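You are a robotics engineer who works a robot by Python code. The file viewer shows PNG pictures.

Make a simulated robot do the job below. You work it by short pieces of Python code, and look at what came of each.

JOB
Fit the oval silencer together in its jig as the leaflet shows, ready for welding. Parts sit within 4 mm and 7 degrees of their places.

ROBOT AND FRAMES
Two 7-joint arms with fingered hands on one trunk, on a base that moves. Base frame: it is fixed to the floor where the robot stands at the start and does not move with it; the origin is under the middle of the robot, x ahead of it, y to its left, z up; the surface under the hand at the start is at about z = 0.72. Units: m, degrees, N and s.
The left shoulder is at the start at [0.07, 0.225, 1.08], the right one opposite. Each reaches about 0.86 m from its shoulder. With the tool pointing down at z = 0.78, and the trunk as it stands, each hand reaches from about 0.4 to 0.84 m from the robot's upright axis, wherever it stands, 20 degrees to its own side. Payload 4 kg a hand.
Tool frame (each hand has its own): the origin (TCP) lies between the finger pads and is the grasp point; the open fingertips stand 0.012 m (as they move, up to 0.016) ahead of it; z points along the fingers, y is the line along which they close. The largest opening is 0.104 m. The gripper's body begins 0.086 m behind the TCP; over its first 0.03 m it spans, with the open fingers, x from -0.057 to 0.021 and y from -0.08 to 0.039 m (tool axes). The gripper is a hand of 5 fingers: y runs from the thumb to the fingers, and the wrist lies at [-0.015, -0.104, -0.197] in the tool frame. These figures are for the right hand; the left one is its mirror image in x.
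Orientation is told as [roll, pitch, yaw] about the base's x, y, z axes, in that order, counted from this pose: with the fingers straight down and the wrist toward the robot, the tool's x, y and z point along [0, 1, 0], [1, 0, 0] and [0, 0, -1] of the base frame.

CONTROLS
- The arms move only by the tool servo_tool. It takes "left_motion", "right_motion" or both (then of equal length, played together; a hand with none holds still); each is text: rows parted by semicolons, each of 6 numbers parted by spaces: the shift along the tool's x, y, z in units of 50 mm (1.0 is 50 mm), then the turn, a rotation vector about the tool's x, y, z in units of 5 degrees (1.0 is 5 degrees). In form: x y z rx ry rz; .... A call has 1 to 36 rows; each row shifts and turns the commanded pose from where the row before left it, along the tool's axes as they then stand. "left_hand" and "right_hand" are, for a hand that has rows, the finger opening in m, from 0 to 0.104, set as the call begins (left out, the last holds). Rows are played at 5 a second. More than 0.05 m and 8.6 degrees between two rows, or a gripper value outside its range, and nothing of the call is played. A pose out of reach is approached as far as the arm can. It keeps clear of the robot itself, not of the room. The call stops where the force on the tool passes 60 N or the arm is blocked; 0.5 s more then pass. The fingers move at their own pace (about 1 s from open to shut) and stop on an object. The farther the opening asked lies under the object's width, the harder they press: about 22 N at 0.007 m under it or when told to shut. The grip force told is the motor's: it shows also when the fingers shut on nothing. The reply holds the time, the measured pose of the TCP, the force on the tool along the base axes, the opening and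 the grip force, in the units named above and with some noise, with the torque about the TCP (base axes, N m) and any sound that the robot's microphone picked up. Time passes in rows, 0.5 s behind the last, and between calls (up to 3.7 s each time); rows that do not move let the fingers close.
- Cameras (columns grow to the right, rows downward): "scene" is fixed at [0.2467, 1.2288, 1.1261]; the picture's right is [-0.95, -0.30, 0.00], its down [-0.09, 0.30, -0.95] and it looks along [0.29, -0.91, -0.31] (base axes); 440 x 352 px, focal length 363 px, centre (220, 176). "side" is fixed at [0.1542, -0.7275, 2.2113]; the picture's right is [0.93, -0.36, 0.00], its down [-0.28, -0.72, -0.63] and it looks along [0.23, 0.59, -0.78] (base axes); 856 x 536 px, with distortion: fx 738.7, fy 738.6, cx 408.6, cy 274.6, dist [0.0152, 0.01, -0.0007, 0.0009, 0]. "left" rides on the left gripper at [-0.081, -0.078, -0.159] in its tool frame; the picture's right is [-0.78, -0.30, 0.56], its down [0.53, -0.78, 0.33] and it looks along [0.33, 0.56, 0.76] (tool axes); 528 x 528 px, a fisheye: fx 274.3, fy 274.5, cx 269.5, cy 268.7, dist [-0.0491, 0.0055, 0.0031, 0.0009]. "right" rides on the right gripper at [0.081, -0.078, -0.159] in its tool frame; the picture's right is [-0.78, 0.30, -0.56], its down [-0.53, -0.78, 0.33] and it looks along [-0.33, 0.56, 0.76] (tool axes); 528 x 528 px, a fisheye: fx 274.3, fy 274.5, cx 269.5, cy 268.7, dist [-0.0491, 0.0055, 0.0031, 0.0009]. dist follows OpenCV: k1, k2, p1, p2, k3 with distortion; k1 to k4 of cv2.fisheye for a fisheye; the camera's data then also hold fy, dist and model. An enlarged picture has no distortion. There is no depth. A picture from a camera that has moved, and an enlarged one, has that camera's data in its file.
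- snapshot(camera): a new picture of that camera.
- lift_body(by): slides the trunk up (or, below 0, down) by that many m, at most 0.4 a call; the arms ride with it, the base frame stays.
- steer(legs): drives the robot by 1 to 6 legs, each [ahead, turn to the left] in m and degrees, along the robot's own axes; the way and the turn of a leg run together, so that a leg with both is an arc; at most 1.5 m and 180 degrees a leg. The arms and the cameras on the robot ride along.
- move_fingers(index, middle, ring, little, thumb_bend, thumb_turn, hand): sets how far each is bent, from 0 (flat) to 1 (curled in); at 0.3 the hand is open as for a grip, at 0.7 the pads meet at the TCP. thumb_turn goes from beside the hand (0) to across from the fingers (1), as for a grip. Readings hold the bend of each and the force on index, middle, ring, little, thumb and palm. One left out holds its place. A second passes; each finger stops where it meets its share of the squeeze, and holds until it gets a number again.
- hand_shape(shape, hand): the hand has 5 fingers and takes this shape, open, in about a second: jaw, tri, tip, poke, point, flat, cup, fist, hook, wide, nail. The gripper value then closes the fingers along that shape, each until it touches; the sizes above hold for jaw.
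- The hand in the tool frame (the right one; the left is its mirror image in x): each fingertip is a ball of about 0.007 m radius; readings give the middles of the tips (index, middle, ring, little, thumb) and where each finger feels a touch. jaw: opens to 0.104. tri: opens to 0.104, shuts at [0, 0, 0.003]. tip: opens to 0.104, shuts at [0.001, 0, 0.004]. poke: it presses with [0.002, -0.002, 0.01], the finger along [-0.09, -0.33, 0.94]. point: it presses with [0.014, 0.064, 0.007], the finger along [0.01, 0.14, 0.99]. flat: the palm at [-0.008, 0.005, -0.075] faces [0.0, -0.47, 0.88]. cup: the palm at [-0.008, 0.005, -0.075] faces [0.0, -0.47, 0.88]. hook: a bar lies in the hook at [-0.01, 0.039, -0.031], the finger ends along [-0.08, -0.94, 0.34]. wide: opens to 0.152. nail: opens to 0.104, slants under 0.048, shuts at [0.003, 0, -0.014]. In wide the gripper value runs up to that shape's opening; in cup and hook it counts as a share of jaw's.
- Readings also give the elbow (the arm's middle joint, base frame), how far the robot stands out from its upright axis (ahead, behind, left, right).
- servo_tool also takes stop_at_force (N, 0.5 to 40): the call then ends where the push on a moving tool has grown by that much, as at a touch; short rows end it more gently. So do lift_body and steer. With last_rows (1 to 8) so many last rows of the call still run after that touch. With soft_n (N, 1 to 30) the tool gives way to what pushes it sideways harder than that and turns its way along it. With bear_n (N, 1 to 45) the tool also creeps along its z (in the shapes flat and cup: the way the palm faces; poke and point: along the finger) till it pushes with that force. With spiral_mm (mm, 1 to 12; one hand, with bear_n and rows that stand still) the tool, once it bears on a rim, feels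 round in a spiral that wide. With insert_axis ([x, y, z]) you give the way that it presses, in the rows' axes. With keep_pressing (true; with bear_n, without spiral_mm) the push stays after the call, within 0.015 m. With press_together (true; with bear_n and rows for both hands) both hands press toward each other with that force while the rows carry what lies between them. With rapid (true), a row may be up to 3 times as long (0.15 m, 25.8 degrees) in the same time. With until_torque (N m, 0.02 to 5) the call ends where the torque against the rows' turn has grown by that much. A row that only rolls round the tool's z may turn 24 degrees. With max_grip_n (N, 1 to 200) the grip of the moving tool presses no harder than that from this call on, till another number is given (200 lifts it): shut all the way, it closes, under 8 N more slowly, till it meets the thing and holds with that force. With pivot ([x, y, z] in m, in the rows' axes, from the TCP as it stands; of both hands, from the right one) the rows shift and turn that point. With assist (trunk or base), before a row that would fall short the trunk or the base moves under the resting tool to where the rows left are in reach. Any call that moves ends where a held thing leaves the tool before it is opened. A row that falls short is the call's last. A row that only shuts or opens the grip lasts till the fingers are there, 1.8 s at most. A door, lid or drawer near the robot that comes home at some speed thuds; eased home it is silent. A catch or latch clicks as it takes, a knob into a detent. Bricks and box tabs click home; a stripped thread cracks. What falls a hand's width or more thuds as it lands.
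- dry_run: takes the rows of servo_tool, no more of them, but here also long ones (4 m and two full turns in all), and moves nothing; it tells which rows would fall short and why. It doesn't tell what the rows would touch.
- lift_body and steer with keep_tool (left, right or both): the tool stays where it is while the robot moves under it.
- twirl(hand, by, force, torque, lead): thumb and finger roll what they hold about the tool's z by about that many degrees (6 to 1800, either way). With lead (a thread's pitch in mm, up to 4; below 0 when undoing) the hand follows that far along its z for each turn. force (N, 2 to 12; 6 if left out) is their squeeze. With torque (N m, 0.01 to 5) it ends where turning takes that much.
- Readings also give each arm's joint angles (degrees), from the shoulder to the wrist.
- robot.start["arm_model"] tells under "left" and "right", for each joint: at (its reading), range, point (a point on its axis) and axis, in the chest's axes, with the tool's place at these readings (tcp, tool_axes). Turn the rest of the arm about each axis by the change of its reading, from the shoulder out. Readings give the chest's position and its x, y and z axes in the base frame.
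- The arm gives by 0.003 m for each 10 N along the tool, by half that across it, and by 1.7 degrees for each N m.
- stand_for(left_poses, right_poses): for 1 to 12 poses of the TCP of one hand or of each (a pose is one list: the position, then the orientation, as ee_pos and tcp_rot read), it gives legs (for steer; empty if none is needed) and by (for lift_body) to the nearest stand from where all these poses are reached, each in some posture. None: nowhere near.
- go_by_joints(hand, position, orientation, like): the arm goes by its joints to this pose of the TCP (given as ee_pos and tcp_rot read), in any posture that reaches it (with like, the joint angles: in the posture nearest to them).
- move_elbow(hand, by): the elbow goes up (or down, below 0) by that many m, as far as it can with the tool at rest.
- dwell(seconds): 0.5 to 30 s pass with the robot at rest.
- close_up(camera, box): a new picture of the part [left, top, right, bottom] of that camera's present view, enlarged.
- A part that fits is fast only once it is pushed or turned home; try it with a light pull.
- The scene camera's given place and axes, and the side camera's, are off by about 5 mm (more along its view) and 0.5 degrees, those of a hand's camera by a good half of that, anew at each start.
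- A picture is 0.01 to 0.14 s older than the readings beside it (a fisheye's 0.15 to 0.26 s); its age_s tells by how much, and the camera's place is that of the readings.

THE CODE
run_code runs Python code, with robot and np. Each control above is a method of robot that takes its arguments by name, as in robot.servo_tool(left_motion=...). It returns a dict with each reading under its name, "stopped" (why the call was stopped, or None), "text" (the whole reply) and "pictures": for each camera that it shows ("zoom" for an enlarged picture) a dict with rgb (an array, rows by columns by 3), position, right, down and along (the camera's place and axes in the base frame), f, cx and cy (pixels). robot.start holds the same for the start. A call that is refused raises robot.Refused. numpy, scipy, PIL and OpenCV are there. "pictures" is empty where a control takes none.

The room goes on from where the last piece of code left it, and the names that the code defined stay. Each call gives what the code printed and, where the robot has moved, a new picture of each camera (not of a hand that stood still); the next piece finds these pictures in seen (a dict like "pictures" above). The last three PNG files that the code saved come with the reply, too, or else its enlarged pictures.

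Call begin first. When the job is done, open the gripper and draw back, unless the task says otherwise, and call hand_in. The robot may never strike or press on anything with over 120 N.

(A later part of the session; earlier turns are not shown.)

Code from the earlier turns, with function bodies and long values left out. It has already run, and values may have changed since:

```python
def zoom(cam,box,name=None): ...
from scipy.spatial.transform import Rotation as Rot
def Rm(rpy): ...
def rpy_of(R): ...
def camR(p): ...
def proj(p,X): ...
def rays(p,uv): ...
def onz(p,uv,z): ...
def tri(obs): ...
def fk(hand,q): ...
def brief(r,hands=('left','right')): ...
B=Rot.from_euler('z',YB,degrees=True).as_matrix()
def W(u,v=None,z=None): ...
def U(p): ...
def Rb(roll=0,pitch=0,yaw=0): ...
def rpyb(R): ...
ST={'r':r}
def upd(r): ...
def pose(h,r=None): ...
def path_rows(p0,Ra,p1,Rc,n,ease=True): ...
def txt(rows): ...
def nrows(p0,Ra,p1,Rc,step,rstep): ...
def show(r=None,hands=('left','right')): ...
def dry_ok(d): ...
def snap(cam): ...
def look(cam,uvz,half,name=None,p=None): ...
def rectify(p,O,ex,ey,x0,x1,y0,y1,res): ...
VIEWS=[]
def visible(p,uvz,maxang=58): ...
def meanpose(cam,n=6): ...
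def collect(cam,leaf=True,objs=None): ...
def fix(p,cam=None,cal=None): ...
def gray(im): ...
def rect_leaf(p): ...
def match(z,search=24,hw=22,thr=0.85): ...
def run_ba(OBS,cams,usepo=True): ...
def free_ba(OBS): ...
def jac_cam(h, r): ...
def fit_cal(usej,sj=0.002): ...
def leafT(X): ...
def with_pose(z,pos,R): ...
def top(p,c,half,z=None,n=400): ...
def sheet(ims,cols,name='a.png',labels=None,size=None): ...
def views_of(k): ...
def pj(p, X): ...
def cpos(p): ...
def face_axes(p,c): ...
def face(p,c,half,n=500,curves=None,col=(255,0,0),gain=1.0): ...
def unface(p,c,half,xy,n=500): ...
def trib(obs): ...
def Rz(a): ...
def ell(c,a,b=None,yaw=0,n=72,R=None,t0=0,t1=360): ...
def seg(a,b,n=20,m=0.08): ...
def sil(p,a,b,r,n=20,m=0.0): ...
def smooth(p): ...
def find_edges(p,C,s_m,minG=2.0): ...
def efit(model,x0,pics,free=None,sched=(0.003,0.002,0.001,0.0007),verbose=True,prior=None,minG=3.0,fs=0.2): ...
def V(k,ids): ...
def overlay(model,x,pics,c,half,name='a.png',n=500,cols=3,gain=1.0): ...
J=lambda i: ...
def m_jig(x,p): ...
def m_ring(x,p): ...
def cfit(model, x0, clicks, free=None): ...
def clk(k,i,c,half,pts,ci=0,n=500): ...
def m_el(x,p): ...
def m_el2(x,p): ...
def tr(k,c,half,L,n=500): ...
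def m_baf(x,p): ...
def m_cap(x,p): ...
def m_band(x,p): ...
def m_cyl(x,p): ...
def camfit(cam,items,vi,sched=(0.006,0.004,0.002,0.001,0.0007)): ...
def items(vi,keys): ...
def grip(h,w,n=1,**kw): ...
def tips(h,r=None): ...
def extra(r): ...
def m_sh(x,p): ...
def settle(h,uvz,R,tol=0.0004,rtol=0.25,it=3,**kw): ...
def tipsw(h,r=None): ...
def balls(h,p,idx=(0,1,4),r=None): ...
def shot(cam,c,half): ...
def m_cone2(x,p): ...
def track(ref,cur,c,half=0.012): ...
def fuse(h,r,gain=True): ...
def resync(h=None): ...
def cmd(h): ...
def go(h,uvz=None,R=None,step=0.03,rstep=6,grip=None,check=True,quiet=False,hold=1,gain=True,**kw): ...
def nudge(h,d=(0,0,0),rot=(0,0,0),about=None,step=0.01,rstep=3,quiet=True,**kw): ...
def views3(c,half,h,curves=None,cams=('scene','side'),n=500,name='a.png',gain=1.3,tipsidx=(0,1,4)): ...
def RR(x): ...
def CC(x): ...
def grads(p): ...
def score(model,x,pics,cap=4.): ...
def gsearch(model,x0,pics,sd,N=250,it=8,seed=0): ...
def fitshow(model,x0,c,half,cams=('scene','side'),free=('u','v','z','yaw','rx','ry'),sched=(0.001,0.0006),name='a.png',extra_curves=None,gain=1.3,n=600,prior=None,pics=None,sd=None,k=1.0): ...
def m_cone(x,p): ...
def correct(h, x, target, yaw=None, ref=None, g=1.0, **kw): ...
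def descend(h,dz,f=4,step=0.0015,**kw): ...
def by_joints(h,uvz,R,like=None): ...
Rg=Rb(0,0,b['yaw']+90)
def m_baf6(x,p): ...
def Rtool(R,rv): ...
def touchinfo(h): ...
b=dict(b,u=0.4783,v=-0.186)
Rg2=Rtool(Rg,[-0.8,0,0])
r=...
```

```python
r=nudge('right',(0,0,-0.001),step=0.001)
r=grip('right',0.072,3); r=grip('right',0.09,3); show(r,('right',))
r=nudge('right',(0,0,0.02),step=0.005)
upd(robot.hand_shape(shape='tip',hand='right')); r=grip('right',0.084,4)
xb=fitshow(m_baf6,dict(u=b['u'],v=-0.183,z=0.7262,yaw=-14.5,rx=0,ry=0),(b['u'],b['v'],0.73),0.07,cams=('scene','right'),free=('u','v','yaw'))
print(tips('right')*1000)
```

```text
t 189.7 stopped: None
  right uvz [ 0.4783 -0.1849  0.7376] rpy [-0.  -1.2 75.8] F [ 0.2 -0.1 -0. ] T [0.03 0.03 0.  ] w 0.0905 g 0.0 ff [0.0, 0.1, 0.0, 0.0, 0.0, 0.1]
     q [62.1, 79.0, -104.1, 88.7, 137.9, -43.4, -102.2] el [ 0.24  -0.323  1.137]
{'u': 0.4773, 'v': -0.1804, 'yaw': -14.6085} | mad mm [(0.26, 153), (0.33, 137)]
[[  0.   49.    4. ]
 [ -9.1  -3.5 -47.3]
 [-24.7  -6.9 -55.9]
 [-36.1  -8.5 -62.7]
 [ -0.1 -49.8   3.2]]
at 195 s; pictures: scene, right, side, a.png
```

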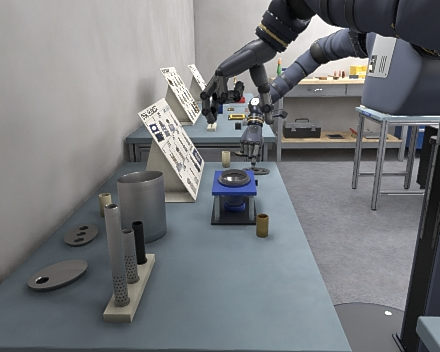

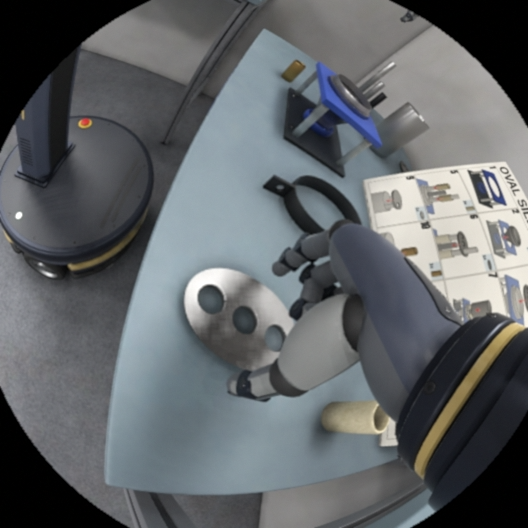

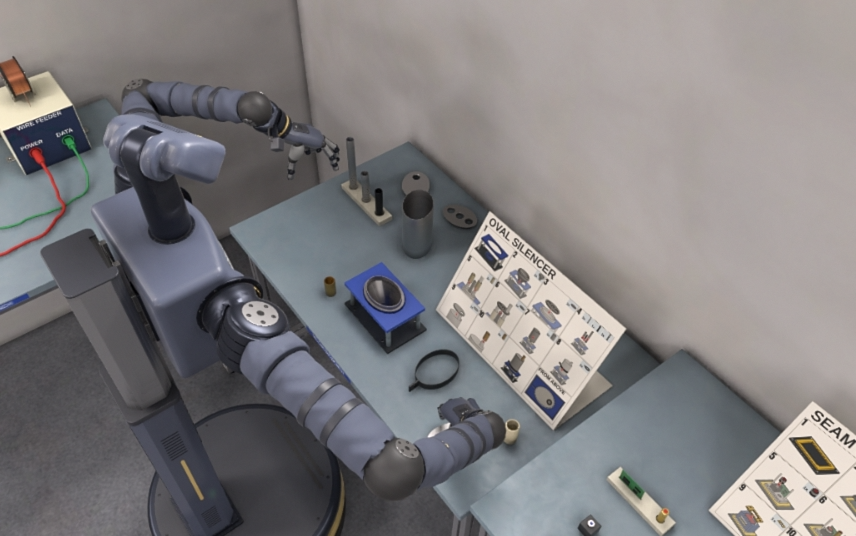

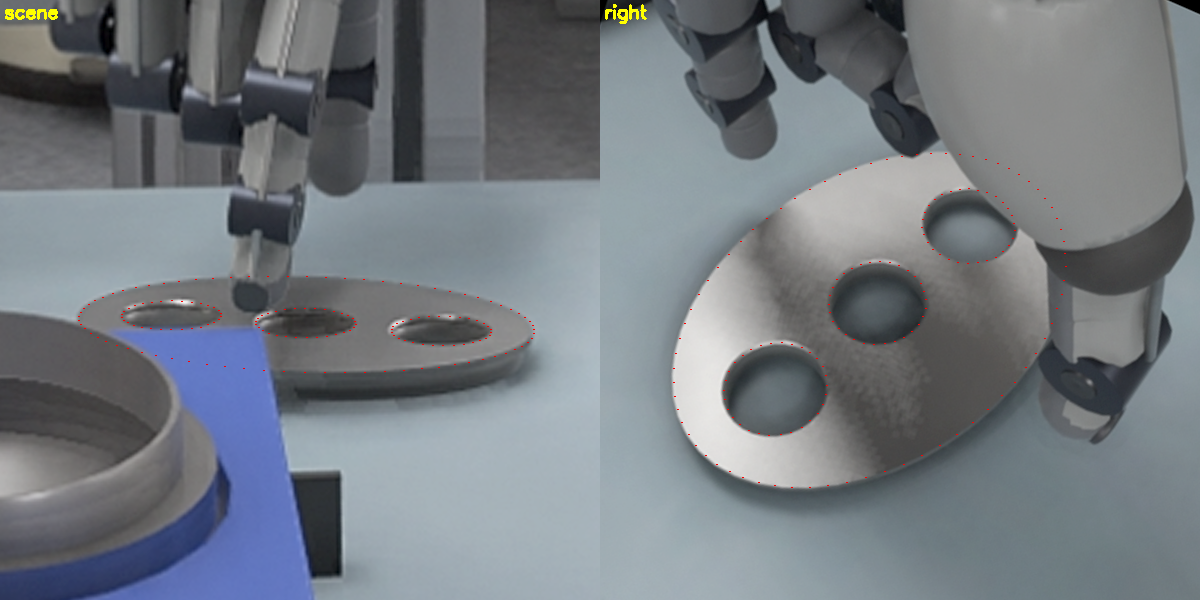

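```python
b=dict(b,u=xb['u'],v=xb['v'],yaw=xb['yaw'])
Rg=Rb(0,0,b['yaw']+90); Rg2=Rtool(Rg,[-0.3,0,0])
r=go('right',(b['u'],b['v'],0.737),Rg2,step=0.005)
st=descend('right',0.009,2.0,step=0.001); touchinfo('right')
r=grip('right',0.080,6,bear_n=6); show(r,('right',)); touchinfo('right')
r=grip('right',0.06,8,max_grip_n=12,bear_n=6); show(r,('right',)); touchinfo('right'); resync('right')
for i in range(5):
    r=nudge('right',(0,0,0.002),step=0.001,hold=3,quiet=False); touchinfo('right')
    if r['stopped'] or r['right_grip_width']<0.066: break
x=fitshow(m_baf6,dict(u=b['u'],v=b['v'],z=0.732,yaw=b['yaw'],rx=0,ry=0),(b['u'],b['v'],0.73),0.07,cams=('scene','right'))
```

```text
t 196.6 stopped: None
  right uvz [ 0.4785 -0.1792  0.7393] rpy [-0.  -0.2 75.6] F [ 0.4  0.5 -0.4] T [-0.01  0.02  0.02] w 0.0826 g 0.1 ff [0.0, 0.0, 0.1, 0.0, 0.0, 0.1]
     q [62.2, 79.4, -103.6, 90.8, 134.9, -42.0, -98.6] el [ 0.235 -0.325  1.141]
   >> stopped in row 10 (right hand): the force on the tool changed by as much as was asked; the commanded pose now lies on the row's line, as far along as the tool got
stopped: stopped in row 10 (right hand): the force on the tool changed by as much as was asked; the commanded pose now lies on the row's line, as far along as the tool got
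t 199.9 stopped: None
  right uvz [ 0.479  -0.1789  0.7306] rpy [-0.1 -0.1 75.5] F [-0.1  0.3  1.2] T [-0.04  0.01  0.  ] w 0.0859 g 0.0 ff [0.2, 0.0, 0.0, 0.0, 1.3, 0.0]
     q [61.1, 78.4, -103.5, 89.6, 135.8, -41.3, -99.9] el [ 0.239 -0.324  1.139]
     idx c [ 1.4 48.7  4.6] touch-c None F 0.2
     mid c [ -9.1  -3.5 -47.3] touch-c None F 0.0
     thb c [ -0.3 -49.6   4.3] touch-c [ 2.4 -2.4  6.6] F 1.3
t 202.0 stopped: None
  right uvz [ 0.4799 -0.1802  0.7311] rpy [-0.1 -0.2 75.5] F [-0.3 -0.8  5.8] T [ 0.2  -0.02  0.01] w 0.0764 g 0.2 ff [5.0, 0.0, 0.0, 0.0, 0.3, 0.0]
     q [61.0, 78.4, -103.3, 89.5, 136.0, -41.5, -100.0] el [ 0.239 -0.324  1.139]
     idx c [-0.2 42.9  4.2] touch-c [3.7 4.3 7.4] F 5.0
     mid c [ -9.3  -4.1 -51.1] touch-c None F 0.0
     thb c [  0.  -46.9   3.3] touch-c None F 0.3
t 204.0 stopped: None
  right uvz [ 0.48   -0.18    0.7312] rpy [-0.1 -0.4 75.5] F [-0.2  0.3  6.2] T [ 0.11  0.01 -0.02] w 0.0693 g 11.6 ff [14.6, 0.1, 0.1, 0.0, 12.7, 0.2]
     q [60.8, 78.4, -103.1, 89.3, 136.3, -41.6, -100.3] el [ 0.239 -0.323  1.137]
     idx c [ 0.3 40.2  4.1] touch-c [ 0.3 -1.6  1.7] F 14.6
     mid c [ -9.7  -1.6 -58.9] touch-c None F 0.1
     thb c [  0.1 -43.6   3.4] touch-c [0.4 2.8 0.8] F 12.7
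t 205.1 stopped: None
  right uvz [ 0.4796 -0.1799  0.7313] rpy [-0.1 -0.4 75.4] F [1.1 0.3 2.6] T [-0.01 -0.03  0.  ] w 0.0693 g 12.5 ff [12.4, 0.1, 0.0, 0.1, 12.2, 0.0]
     q [60.7, 78.5, -103.1, 89.6, 136.2, -41.4, -100.2] el [ 0.238 -0.324  1.135]
     idx c [ 0.3 40.2  4.1] touch-c [-0.2 -3.3  0.3] F 12.4
     mid c [ -9.7  -1.6 -58.9] touch-c None F 0.1
     thb c [  0.1 -43.6   3.4] touch-c [-0.1  2.8  0.5] F 12.2
t 206.2 stopped: None
  right uvz [ 0.4791 -0.1796  0.7324] rpy [-0.1 -0.4 75.5] F [-0.1 -0.  -0.6] T [-0.04  0.02 -0.03] w 0.0693 g 12.7 ff [10.6, 0.1, 0.0, 0.0, 10.4, 0.1]
     q [60.8, 78.7, -103.0, 89.8, 135.9, -41.6, -100.0] el [ 0.239 -0.326  1.139]
     idx c [ 0.3 40.2  4.1] touch-c [ 0.  -5.3  0.1] F 10.6
     mid c [ -9.7  -1.6 -58.9] touch-c None F 0.1
     thb c [  0.1 -43.6   3.4] touch-c [ 0.1  4.8 -0.2] F 10.4
t 207.7 stopped: None
  right uvz [ 0.4787 -0.18    0.7372] rpy [-0.2 -0.1 75.5] F [0.2 1.4 4.4] T [-0.21  0.05 -0.02] w 0.0612 g 2.3 ff [3.2, 0.0, 0.1, 0.0, 6.6, 0.0]
     q [61.4, 79.1, -103.0, 90.4, 134.9, -41.8, -98.8] el [ 0.239 -0.324  1.14 ]
     idx c [-0.3 36.4  3.9] touch-c [ 0.1 -5.5  1.2] F 3.2
     mid c [ -8.7  -3.  -58.1] touch-c None F 0.0
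     thb c [ -0.2 -39.7   3.2] touch-c [-0.8 -0.5  5.7] F 6.6
{'u': 0.4736, 'v': -0.183, 'z': 0.7289, 'yaw': -14.7032, 'rx': 4.2326, 'ry': -0.8438} | mad mm [(0.36, 131), (0.2, 115)]
at 208 s; pictures: scene, right, side, a.png
```

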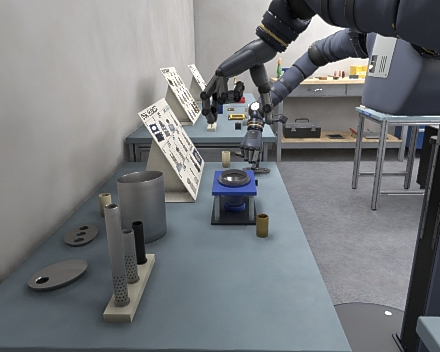

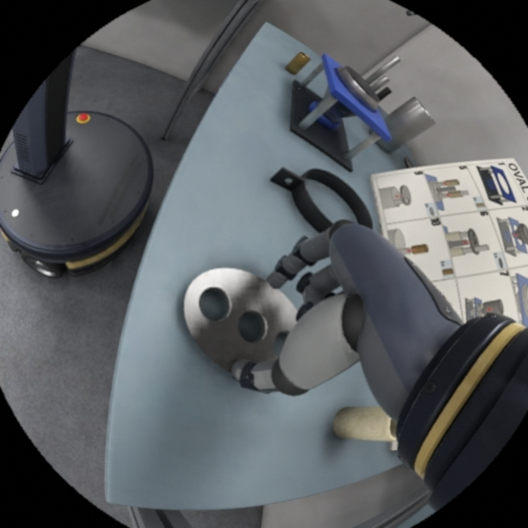

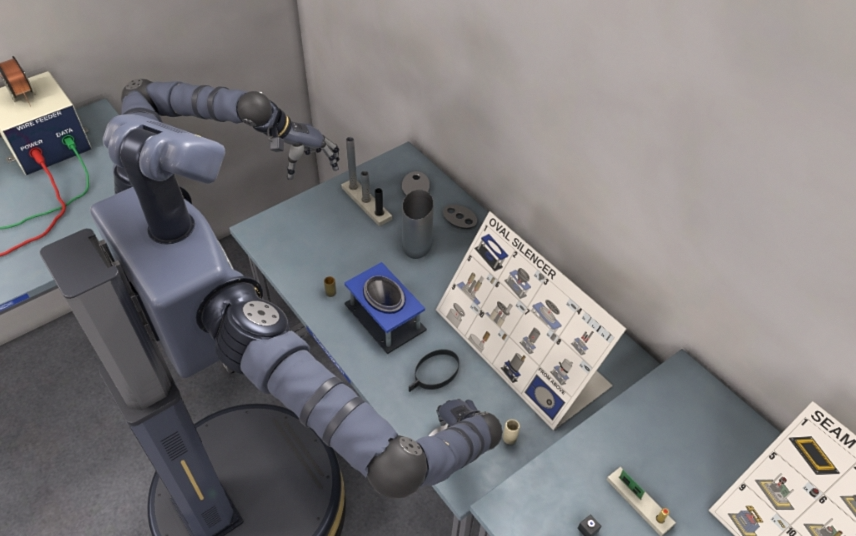

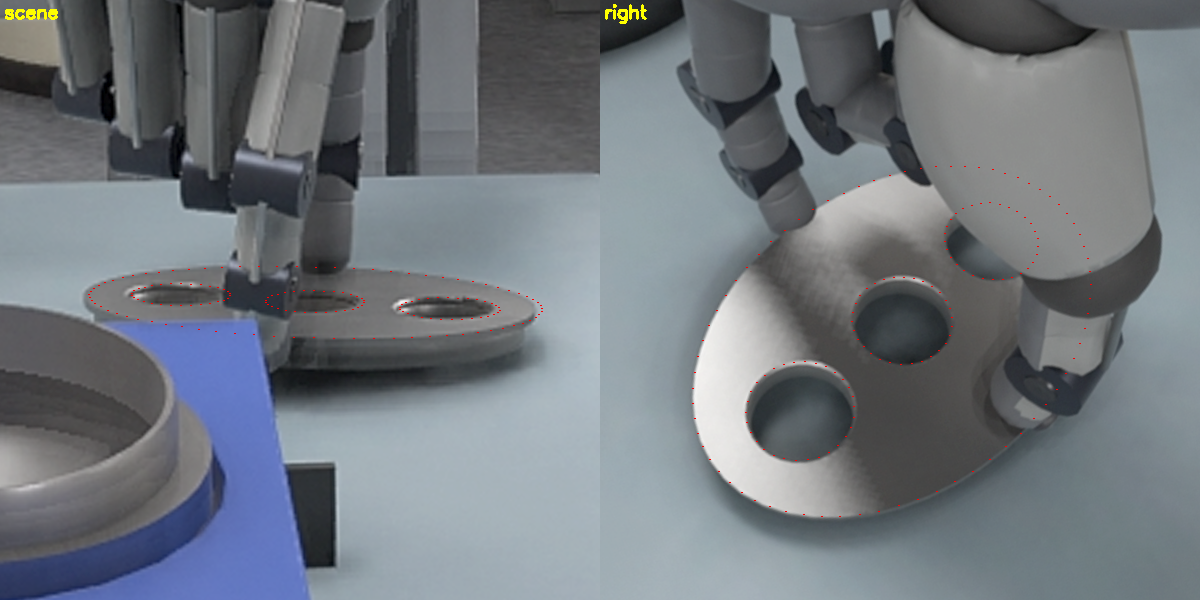

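```python
r=nudge('right',(0,0,-0.001),step=0.001)
r=grip('right',0.072,3); r=grip('right',0.09,3); show(r,('right',))
r=nudge('right',(0,0,0.012),step=0.004); r=grip('right',0.081,4)
def relpose(h,model,x0,half=0.07,free=('u','v','z','yaw','rx','ry'),k=0.5,name=None):
    x=fitshow(model,x0,CC(x0),half,cams=(h,),free=free,k=k,name=name)
    p,R=pose(h); Rt=B.T@R
    return x,Rt.T@(CC(x)-U(p)),Rt.T@RR(x)
xb=fitshow(m_baf6,dict(u=0.475,v=-0.183,z=0.7262,yaw=-14.7,rx=0,ry=0),(b['u'],b['v'],0.73),0.07,cams=('scene','right'),free=('u','v','yaw'))
b=dict(b,u=xb['u'],v=xb['v'],yaw=xb['yaw'])
Rg=Rb(0,0,b['yaw']+90); Rg2=Rtool(Rg,[-0.5,0,0])
r=go('right',(b['u'],b['v'],0.737),Rg2,step=0.005)
st=descend('right',0.009,2.0,step=0.001); touchinfo('right')
r=grip('right',0.06,10,max_grip_n=5,bear_n=4); show(r,('right',)); touchinfo('right'); resync('right')
box=[190,240,350,400]
def hz(): return dict(zoom('right',box),cam='right')
Z=[hz()]
for i in range(8):
    r=nudge('right',(0,0,0.0007),step=0.001,hold=2); Z.append(hz())
    print(i,r['clock'],U(pose('right')[0]),np.round(U(r['right_mean force']),1),r['right_grip_width'],r['right_finger forces'],r['right_bend'])
    if r['stopped'] or r['right_grip_width']<0.068: break
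sheet([z['rgb'] for z in Z[::max(1,(len(Z)-1)//2)]]+[Z[-1]['rgb']],2)
```

```text
t 211.9 stopped: None
  right uvz [ 0.4806 -0.1801  0.7382] rpy [-0.3  0.2 75.4] F [ 0.1 -0.1  0.1] T [-0.03 -0.02  0.01] w 0.0904 g 0.0 ff [0.0, 0.0, 0.1, 0.1, 0.0, 0.0]
     q [61.7, 79.2, -102.9, 90.8, 134.1, -41.6, -98.0] el [ 0.233 -0.328  1.142]
{'u': 0.4742, 'v': -0.1829, 'yaw': -14.7024} | mad mm [(0.39, 146), (0.13, 123)]
t 214.9 stopped: None
  right uvz [ 0.4732 -0.183   0.7346] rpy [-0.2 -0.4 75.4] F [0.6 0.8 0. ] T [-0.01  0.02  0.01] w 0.083 g 0.0 ff [0.0, 0.0, 0.0, 0.1, 0.0, 0.0]
     q [60.2, 79.9, -102.4, 90.8, 135.6, -41.7, -100.1] el [ 0.236 -0.329  1.141]
   >> stopped in row 7 (right hand): the force on the tool changed by as much as was asked; the commanded pose now lies on the row's line, as far along as the tool got
stopped: stopped in row 7 (right hand): the force on the tool changed by as much as was asked; the commanded pose now lies on the row's line, as far along as the tool got
t 217.4 stopped: None
  right uvz [ 0.4734 -0.1824  0.732 ] rpy [-0.2 -0.3 75.4] F [-0.6  0.3  1.5] T [-0.01 -0.01  0.02] w 0.08 g 0.1 ff [0.0, 0.0, 0.0, 0.0, 0.5, 0.1]
     q [59.6, 79.4, -102.3, 90.1, 135.9, -41.4, -100.7] el [ 0.232 -0.324  1.139]
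     idx c [ 0.1 47.   3.9] touch-c None F 0.0
     mid c [ -8.6  -4.5 -50.8] touch-c None F 0.0
     thb c [  0.5 -47.9   2.9] touch-c [ 2.  -4.2  7.8] F 0.5
t 220.4 stopped: None
  right uvz [ 0.4731 -0.1823  0.7321] rpy [-0.2 -0.4 75.4] F [-0.3 -0.4  4.2] T [-0.04  0.03  0.02] w 0.0685 g 4.8 ff [6.4, 0.0, 0.0, 0.1, 7.4, 0.0]
     q [59.4, 79.4, -102.0, 90.2, 135.9, -41.4, -100.6] el [ 0.232 -0.324  1.139]
     idx c [ 0.4 41.5  3.8] touch-c [-0.9 -2.7  2.3] F 6.4
     mid c [ -9.2  -3.3 -56.6] touch-c None F 0.0
     thb c [  0.4 -44.1   3.4] touch-c [0.3 2.5 2.8] F 7.4
0 221.1 [ 0.473  -0.1823  0.7321] [ 0.2 -0.   1.7] 0.0682 [6.3, 0.1, 0.0, 0.1, 6.6, 0.1] [0.43, 1.0, 1.0, 1.0, 0.43, 1.0]
1 221.8 [ 0.4734 -0.1824  0.7324] [ 1.2 -0.2  1.4] 0.0704 [5.0, 0.0, 0.0, 0.0, 7.1, 0.0] [0.43, 1.0, 1.0, 1.0, 0.41, 1.0]
2 222.6 [ 0.4727 -0.1821  0.732 ] [ 0.1  0.5 -0.3] 0.0701 [5.4, 0.1, 0.1, 0.0, 6.4, 0.1] [0.43, 1.0, 1.0, 1.0, 0.42, 1.0]
3 223.3 [ 0.4737 -0.1832  0.7317] [-0.4 -0.  -0.8] 0.0701 [5.3, 0.0, 0.0, 0.0, 5.2, 0.0] [0.43, 1.0, 1.0, 1.0, 0.42, 1.0]
4 224.0 [ 0.4729 -0.1825  0.7325] [ 0.   0.1 -1. ] 0.07 [5.0, 0.1, 0.1, 0.0, 5.0, 0.0] [0.43, 1.0, 1.0, 1.0, 0.42, 1.0]
5 224.7 [ 0.4733 -0.1829  0.7345] [0.  0.3 0.1] 0.0694 [4.4, 0.1, 0.0, 0.0, 4.6, 0.0] [0.43, 1.0, 1.0, 1.0, 0.42, 1.0]
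6 225.6 [ 0.4729 -0.182   0.7369] [-0.5 -0.   1.4] 0.0684 [4.2, 0.0, 0.0, 0.0, 4.8, 0.1] [0.44, 1.0, 1.0, 1.0, 0.43, 1.0]
7 226.2 [ 0.4729 -0.1819  0.7373] [-0.4  0.1  1.4] 0.0682 [3.9, 0.1, 0.1, 0.0, 4.0, 0.0] [0.44, 1.0, 1.0, 1.0, 0.43, 1.0]
at 226 s; pictures: scene, right, side, a.png
```

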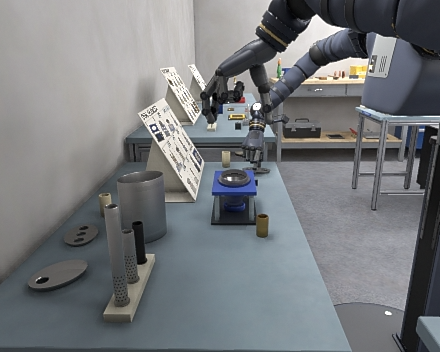

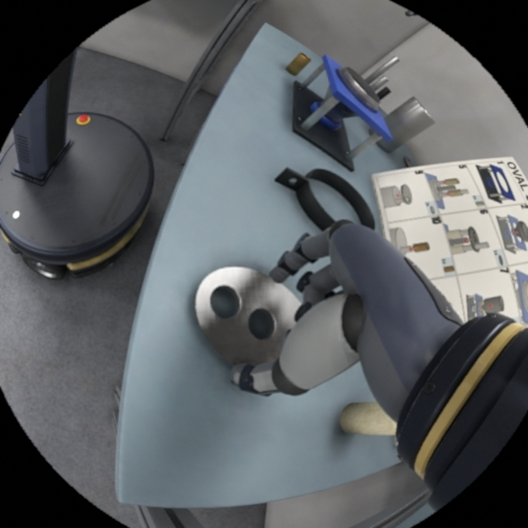

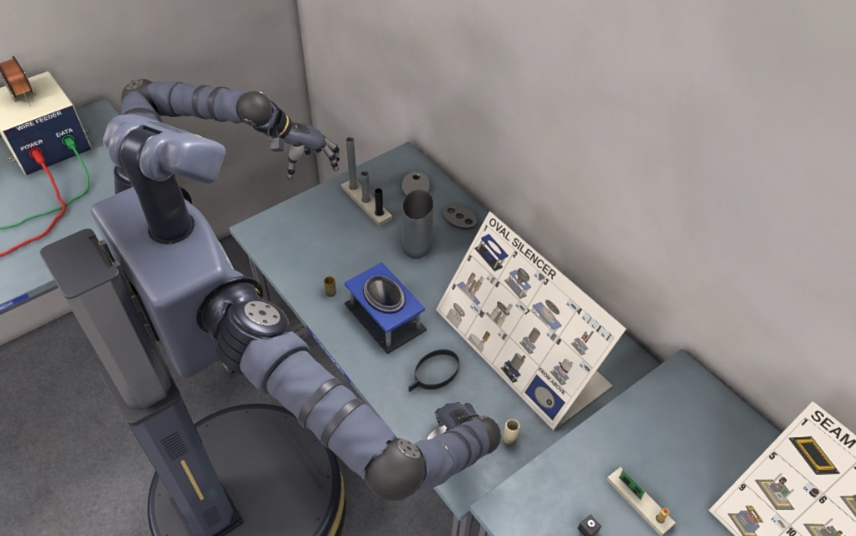

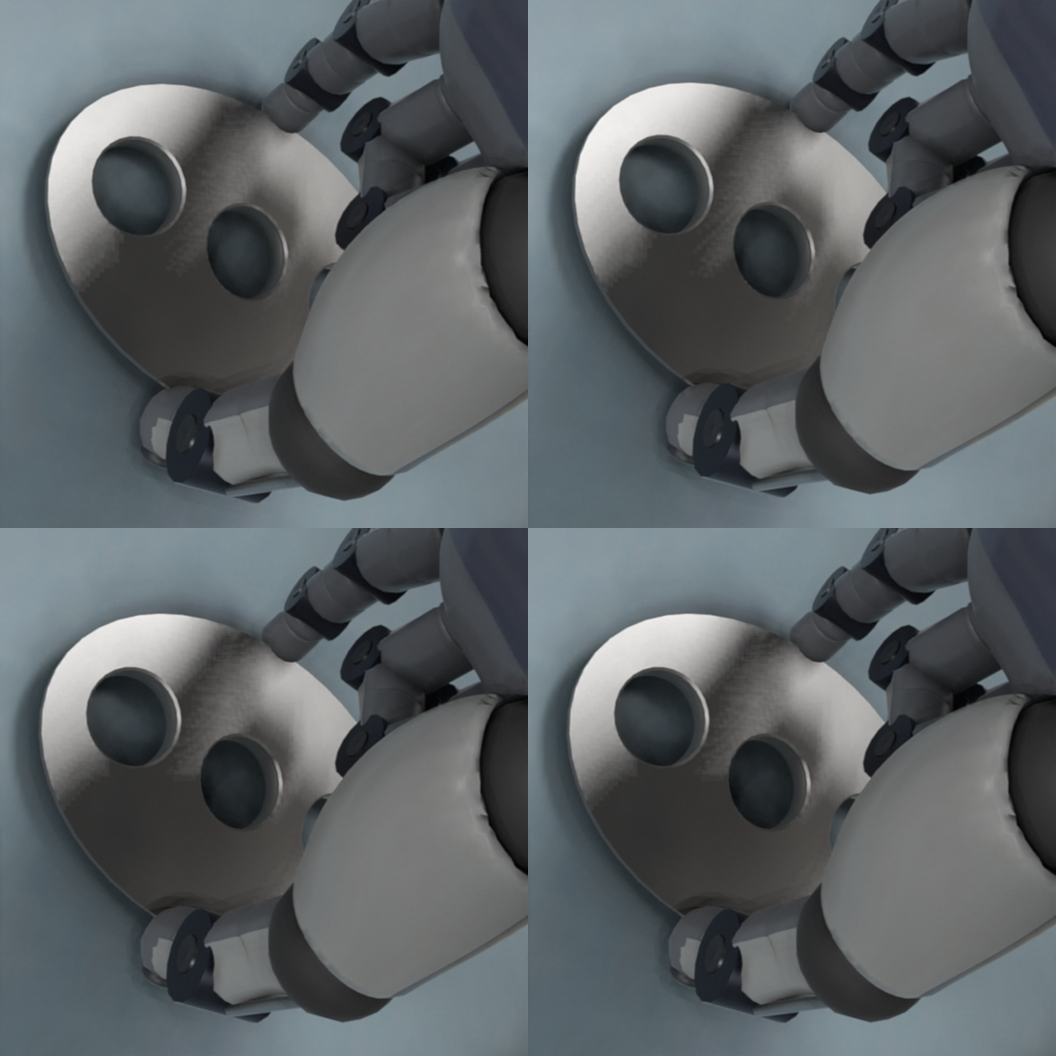

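```python
r=grip('right',0.09,4)
r=nudge('right',(0,0,0.03),step=0.008)
upd(robot.hand_shape(shape='tri',hand='right')); r=grip('right',0.086,4)
xb=fitshow(m_baf6,dict(u=0.474,v=-0.183,z=0.7262,yaw=-14.7,rx=0,ry=0),(b['u'],b['v'],0.73),0.07,cams=('scene','right'),free=('u','v','yaw'),name=None)
b=dict(b,u=xb['u'],v=xb['v'],yaw=xb['yaw'])
c=(0.42,-0.31,0.719)
p1=shot('right',c,0.09); p2=shot('side',c,0.1); p3=shot('scene',c,0.1)
sheet([top(p1,c,0.1,n=500),top(p2,c,0.1,n=500),face(p3,c,0.1)],3)
```

```text
{'u': 0.4746, 'v': -0.1838, 'yaw': -15.3782} | mad mm [(0.32, 146), (0.1, 131)]
at 232 s; pictures: scene, right, side, a.png
```

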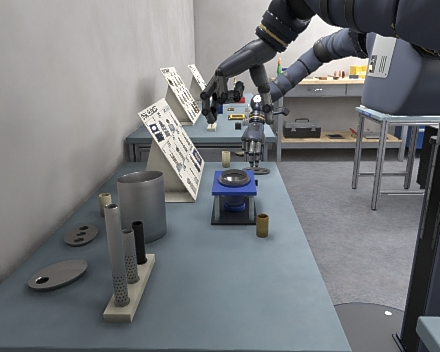

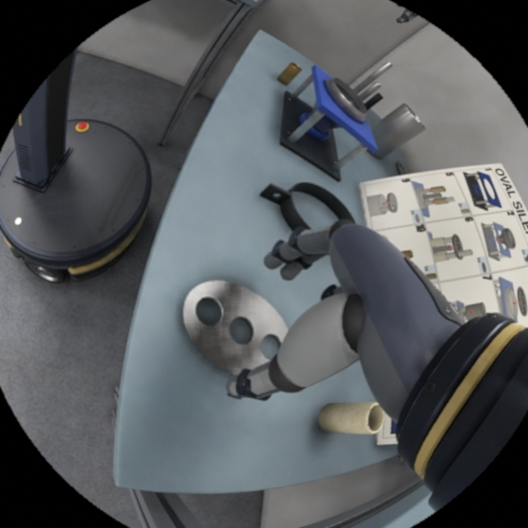

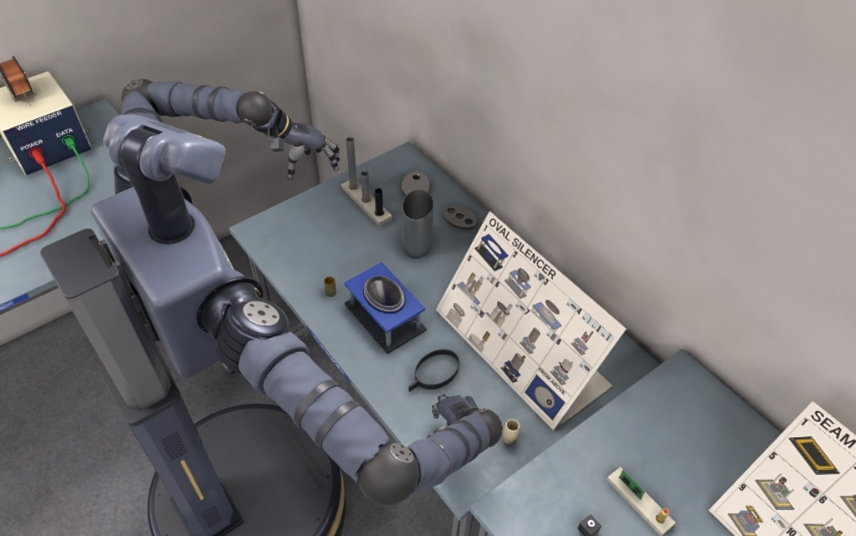

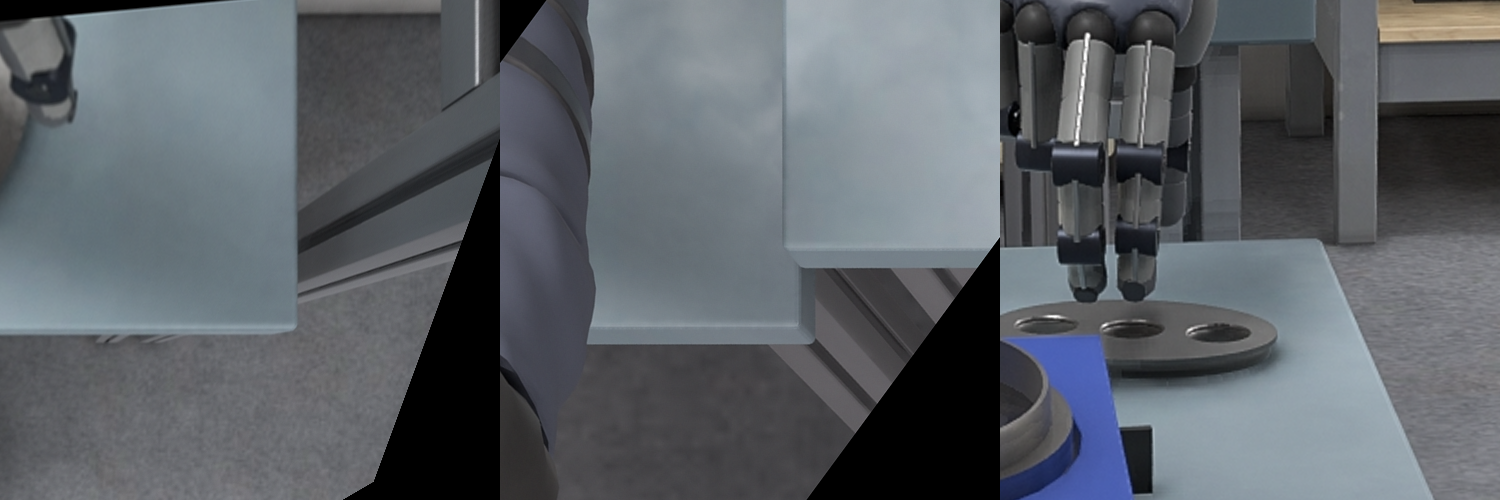

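```python
print('neighbour corner',trib([(p2,pj(p2,np.array([0.42+0.0002,-0.31-(786-750)*0.0004,0.719]))[0]),(fix(VIEWS[9]['p'],'right'),(217,430))]))
Rg=Rb(0,0,b['yaw']+90)
r=go('right',(b['u'],b['v'],0.737),Rg,step=0.006)
st=descend('right',0.009,2.0,step=0.001)
r=grip('right',0.06,8,max_grip_n=6); show(r,('right',)); resync('right')
r=nudge('right',(0,0,0.0005),hold=2)
z0=cmd('right')[0][2]
r=go('right',(0.45,-0.17,z0),Rb(0,0,90),step=0.004,rstep=2,gain=False,hold=3); touchinfo('right')
xb=fitshow(m_baf6,dict(u=0.45,v=-0.17,z=0.7262,yaw=0,rx=0,ry=0),(0.44,-0.17,0.73),0.08,cams=('scene','right'),free=('u','v','yaw'),sd=dict(u=0.003,v=0.003,yaw=4))
```

```text
neighbour corner (array([ 0.3914, -0.3512,  0.8132]), [0.9, 0.9])
t 233.9 stopped: None
  right uvz [ 0.4729 -0.1831  0.7341] rpy [ 0.4  0.  74.5] F [-0.5 -0.6  0. ] T [-0.01 -0.02 -0.02] w 0.0878 g 0.0 ff [0.0, 0.0, 0.0, 0.0, 0.0, 0.1]
     q [58.5, 79.8, -100.3, 90.4, 134.7, -42.0, -98.4] el [ 0.23  -0.327  1.137]
   >> stopped in row 5 (right hand): the force on the tool changed by as much as was asked; the commanded pose now lies on the row's line, as far along as the tool got
stopped: stopped in row 5 (right hand): the force on the tool changed by as much as was asked; the commanded pose now lies on the row's line, as far along as the tool got
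t 236.1 stopped: None
  right uvz [ 0.4757 -0.1834  0.732 ] rpy [ 0.4  0.  74.6] F [-0.1 -0.1  0.3] T [0.03 0.   0.02] w 0.0877 g 0.1 ff [0.1, 0.6, 0.1, 0.0, 0.0, 0.0]
     q [58.2, 79.4, -100.1, 89.8, 135.0, -41.9, -98.9] el [ 0.234 -0.327  1.134]
t 238.3 stopped: None
  right uvz [ 0.4749 -0.1847  0.7327] rpy [ 0.4  0.  74.5] F [-0.1  0.1  0.6] T [-0.01 -0.01  0.01] w 0.0699 g 5.6 ff [2.4, 2.7, 0.1, 0.0, 5.0, 0.0]
     q [58.2, 79.5, -100.2, 90.0, 134.8, -41.9, -98.7] el [ 0.234 -0.327  1.134]
t 241.3 stopped: None
  right uvz [ 0.4503 -0.1701  0.7344] rpy [-0.2  0.2 90. ] F [ 1.3 -1.5  5. ] T [-0.15  0.01  0.  ] w 0.0679 g 4.8 ff [1.2, 1.9, 0.0, 0.0, 5.9, 0.0]
     q [58.0, 79.1, -99.4, 92.4, 129.7, -49.0, -106.0] el [ 0.235 -0.323  1.136]
     idx c [ 8.2 38.3  4.2] touch-c [-0.1 -5.7  2.7] F 1.2
     mid c [-8.9 38.4  4.5] touch-c [-0.7 -4.7  2.8] F 1.9
     thb c [ -0.6 -43.7   3.4] touch-c [0.9 2.6 3.8] F 5.9
{'u': 0.4543, 'v': -0.171, 'yaw': 1.7999} | mad mm [(0.47, 116), (0.19, 106)]
at 241 s; pictures: scene, right, side, a.png
```

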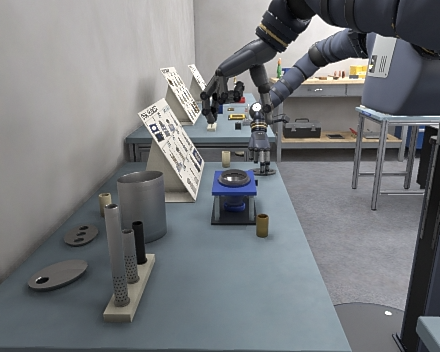

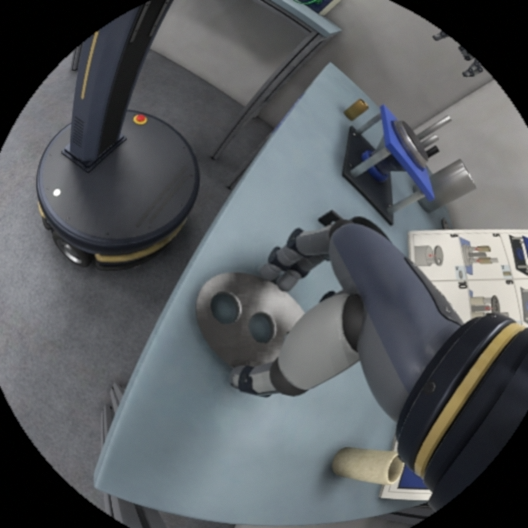

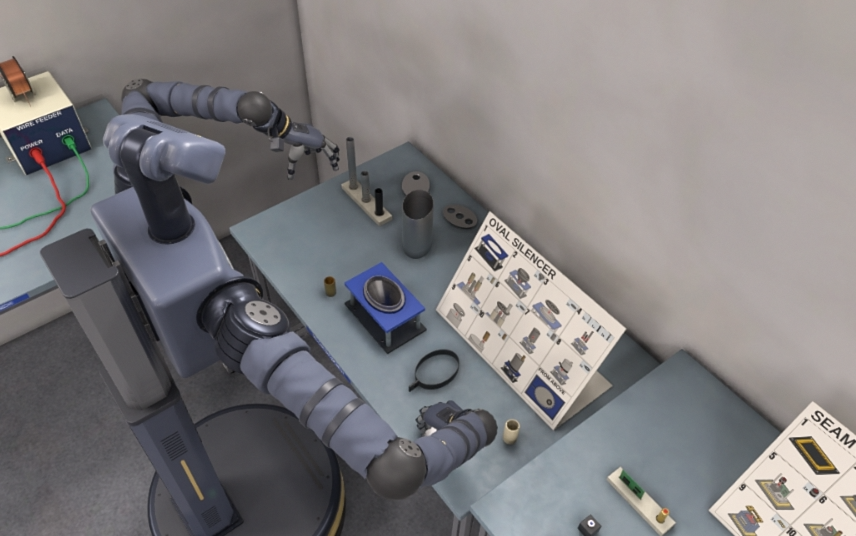

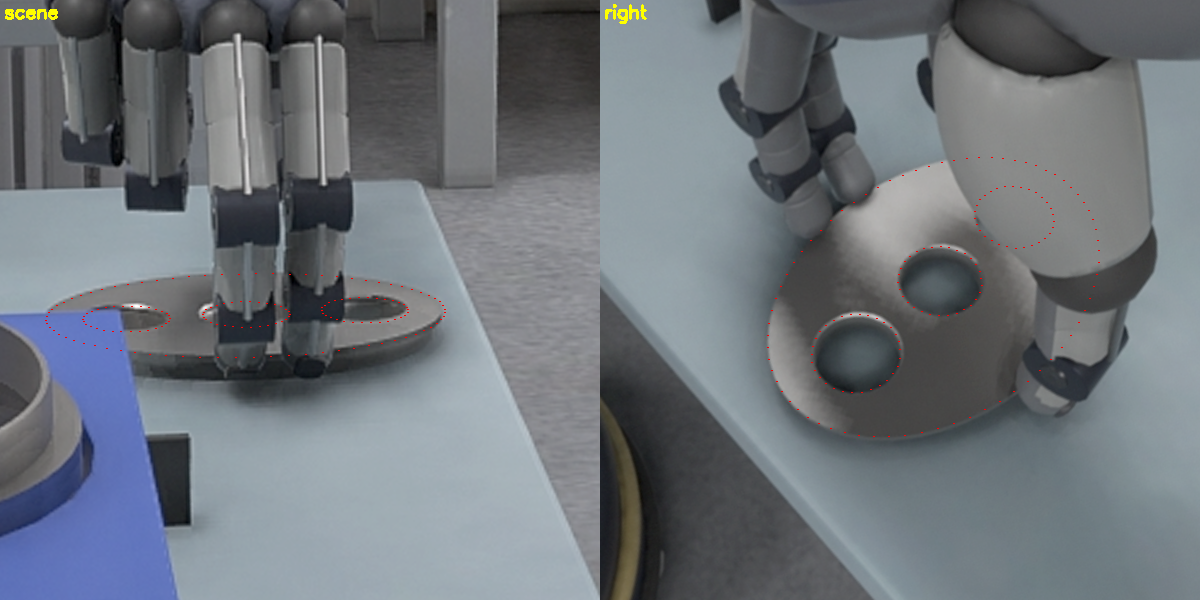

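```python
r=grip('right',0.088,4); resync('right')
r=nudge('right',(0,0,0.025),step=0.008)
xb=fitshow(m_baf6,dict(xb),(0.45,-0.17,0.73),0.08,cams=('scene','right'),free=('u','v','yaw'),name=None)
d=Rz(xb['yaw'])@[1,0,0]; tc=CC(xb)+d*0.0157; Rg=Rb(0,0,xb['yaw'])
r=go('right',(tc[0],tc[1],0.765),Rg,grip=0.080,step=0.01)
r=go('right',(tc[0],tc[1],0.744),Rg,step=0.008,hold=2)
_=views3((tc[0],tc[1],0.735),0.07,'right',lambda p:m_baf6(xb,p),('scene','side','right'))
```

```text
{'u': 0.4519, 'v': -0.1679, 'yaw': 4.5679} | mad mm [(0.67, 83), (0.26, 43)]
t 248.8 stopped: None
  right uvz [ 0.465  -0.1651  0.7624] rpy [ 0.5 -0.4  4.7] F [-0.1 -0.2  0.3] T [-0.01  0.01  0.01] w 0.082 g 0.1 ff [0.0, 0.0, 0.1, 0.0, 0.1, 0.0]
     q [54.1, 90.0, -103.2, 121.3, 7.7, -28.2, 80.0] el [ 0.18  -0.335  1.166]
t 249.9 stopped: None
  right uvz [ 0.4664 -0.1643  0.7417] rpy [0.1 0.2 4.8] F [ 0.2  0.2 -0.4] T [-0.03 -0.03 -0.01] w 0.082 g 0.0 ff [0.0, 0.1, 0.0, 0.1, 0.1, 0.1]
     q [52.4, 87.1, -103.8, 118.4, 3.9, -28.3, 83.6] el [ 0.192 -0.333  1.155]
at 250 s; pictures: scene, right, side, a.png
```

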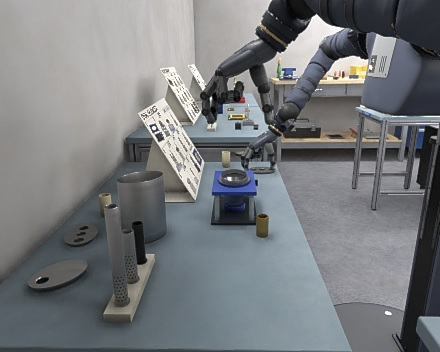

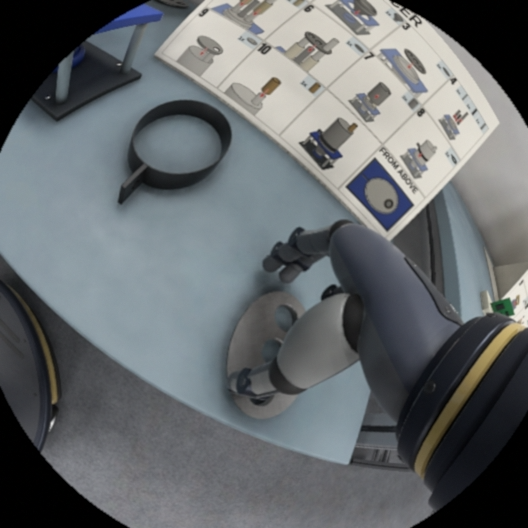

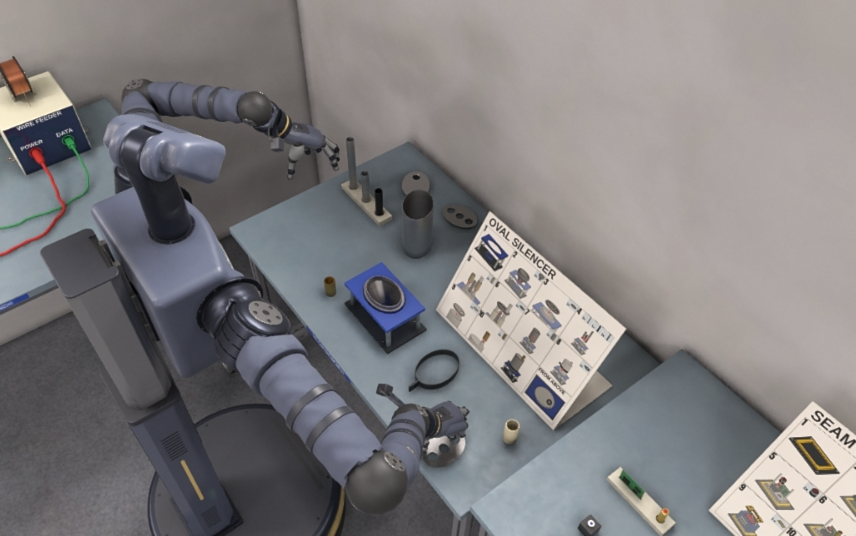

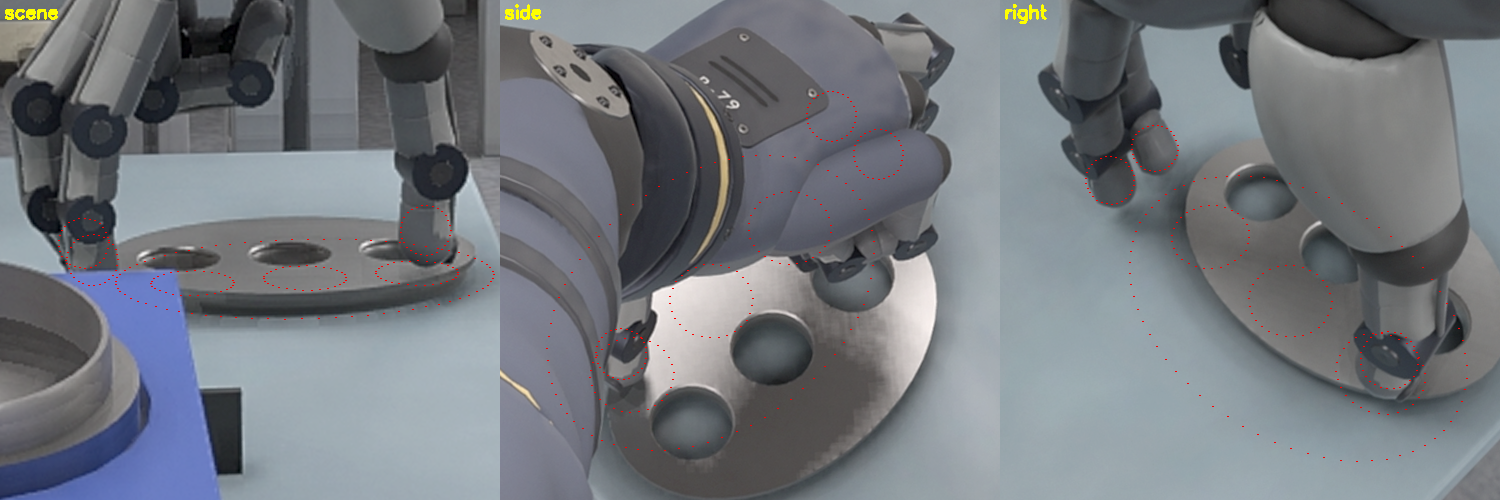

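```python
pics=[shot(c_,(0.455,-0.195,0.73),0.08) for c_ in('scene','side','right')]
x0=dict(u=0.456,v=-0.195,z=0.7262,yaw=3,rx=0,ry=0)
xb=fitshow(m_baf6,x0,(0.455,-0.195,0.73),0.07,pics=pics,free=('u','v','yaw'),sd=dict(u=0.004,v=0.005,yaw=5),n=500)
```

```text
{'u': 0.4546, 'v': -0.1904, 'yaw': 3.7723} | mad mm [(0.31, 135), (0.25, 133), (0.12, 113)]
at 250 s; pictures: a.png
```

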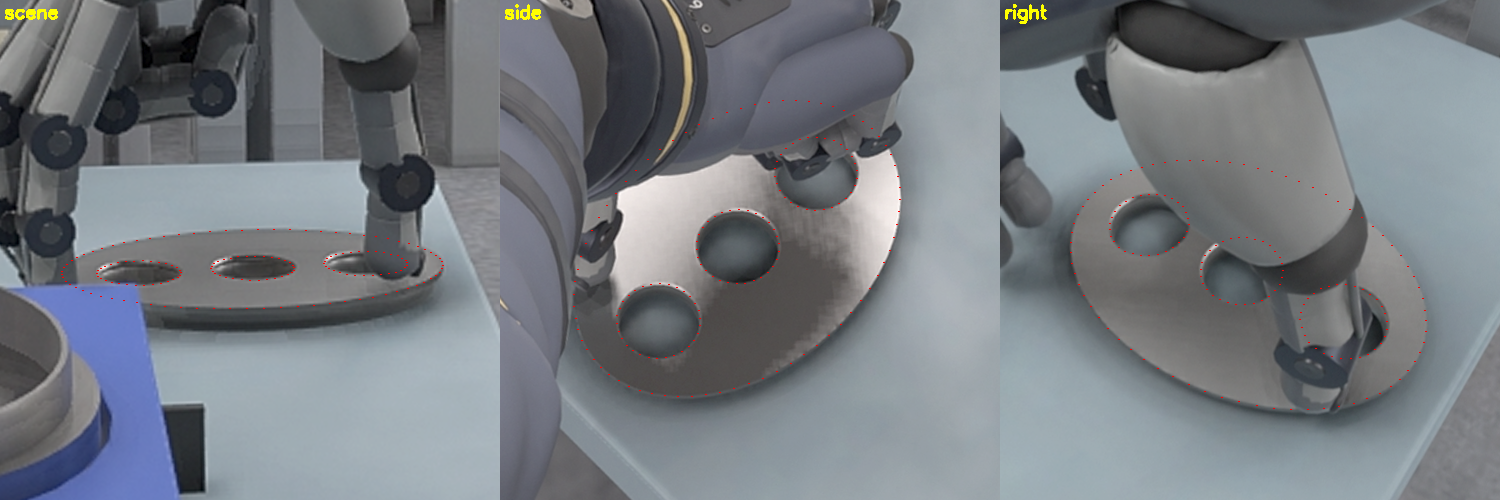

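```python
d=Rz(xb['yaw'])@[1,0,0]; tc=CC(xb)+d*0.0165; Rg=Rb(0,0,xb['yaw'])
r=go('right',(tc[0],tc[1],0.744),Rg,step=0.008,hold=2); print(cmd('right')[0],tipsw('right')[[0,1,4]], CC(xb)-0.032*d)
_=views3((tc[0],tc[1],0.735),0.07,'right',lambda p:m_baf6(xb,p),('scene','side','right'))
```

```text
t 251.0 stopped: None
  right uvz [ 0.4691 -0.1881  0.7415] rpy [0.  0.2 3.7] F [-0.1  0.2 -0.1] T [ 0.01 -0.02 -0.01] w 0.082 g 0.1 ff [0.1, 0.0, 0.1, 0.0, 0.0, 0.0]
     q [52.5, 88.6, -103.1, 115.5, 6.4, -24.7, 81.7] el [ 0.186 -0.333  1.16 ]
[ 0.4705 -0.189   0.7434] [[ 0.5151 -0.1759  0.7376]
 [ 0.5165 -0.1938  0.7372]
 [ 0.4205 -0.1914  0.7391]] [ 0.4226 -0.1925  0.7262]
at 251 s; pictures: scene, right, side, a.png
```

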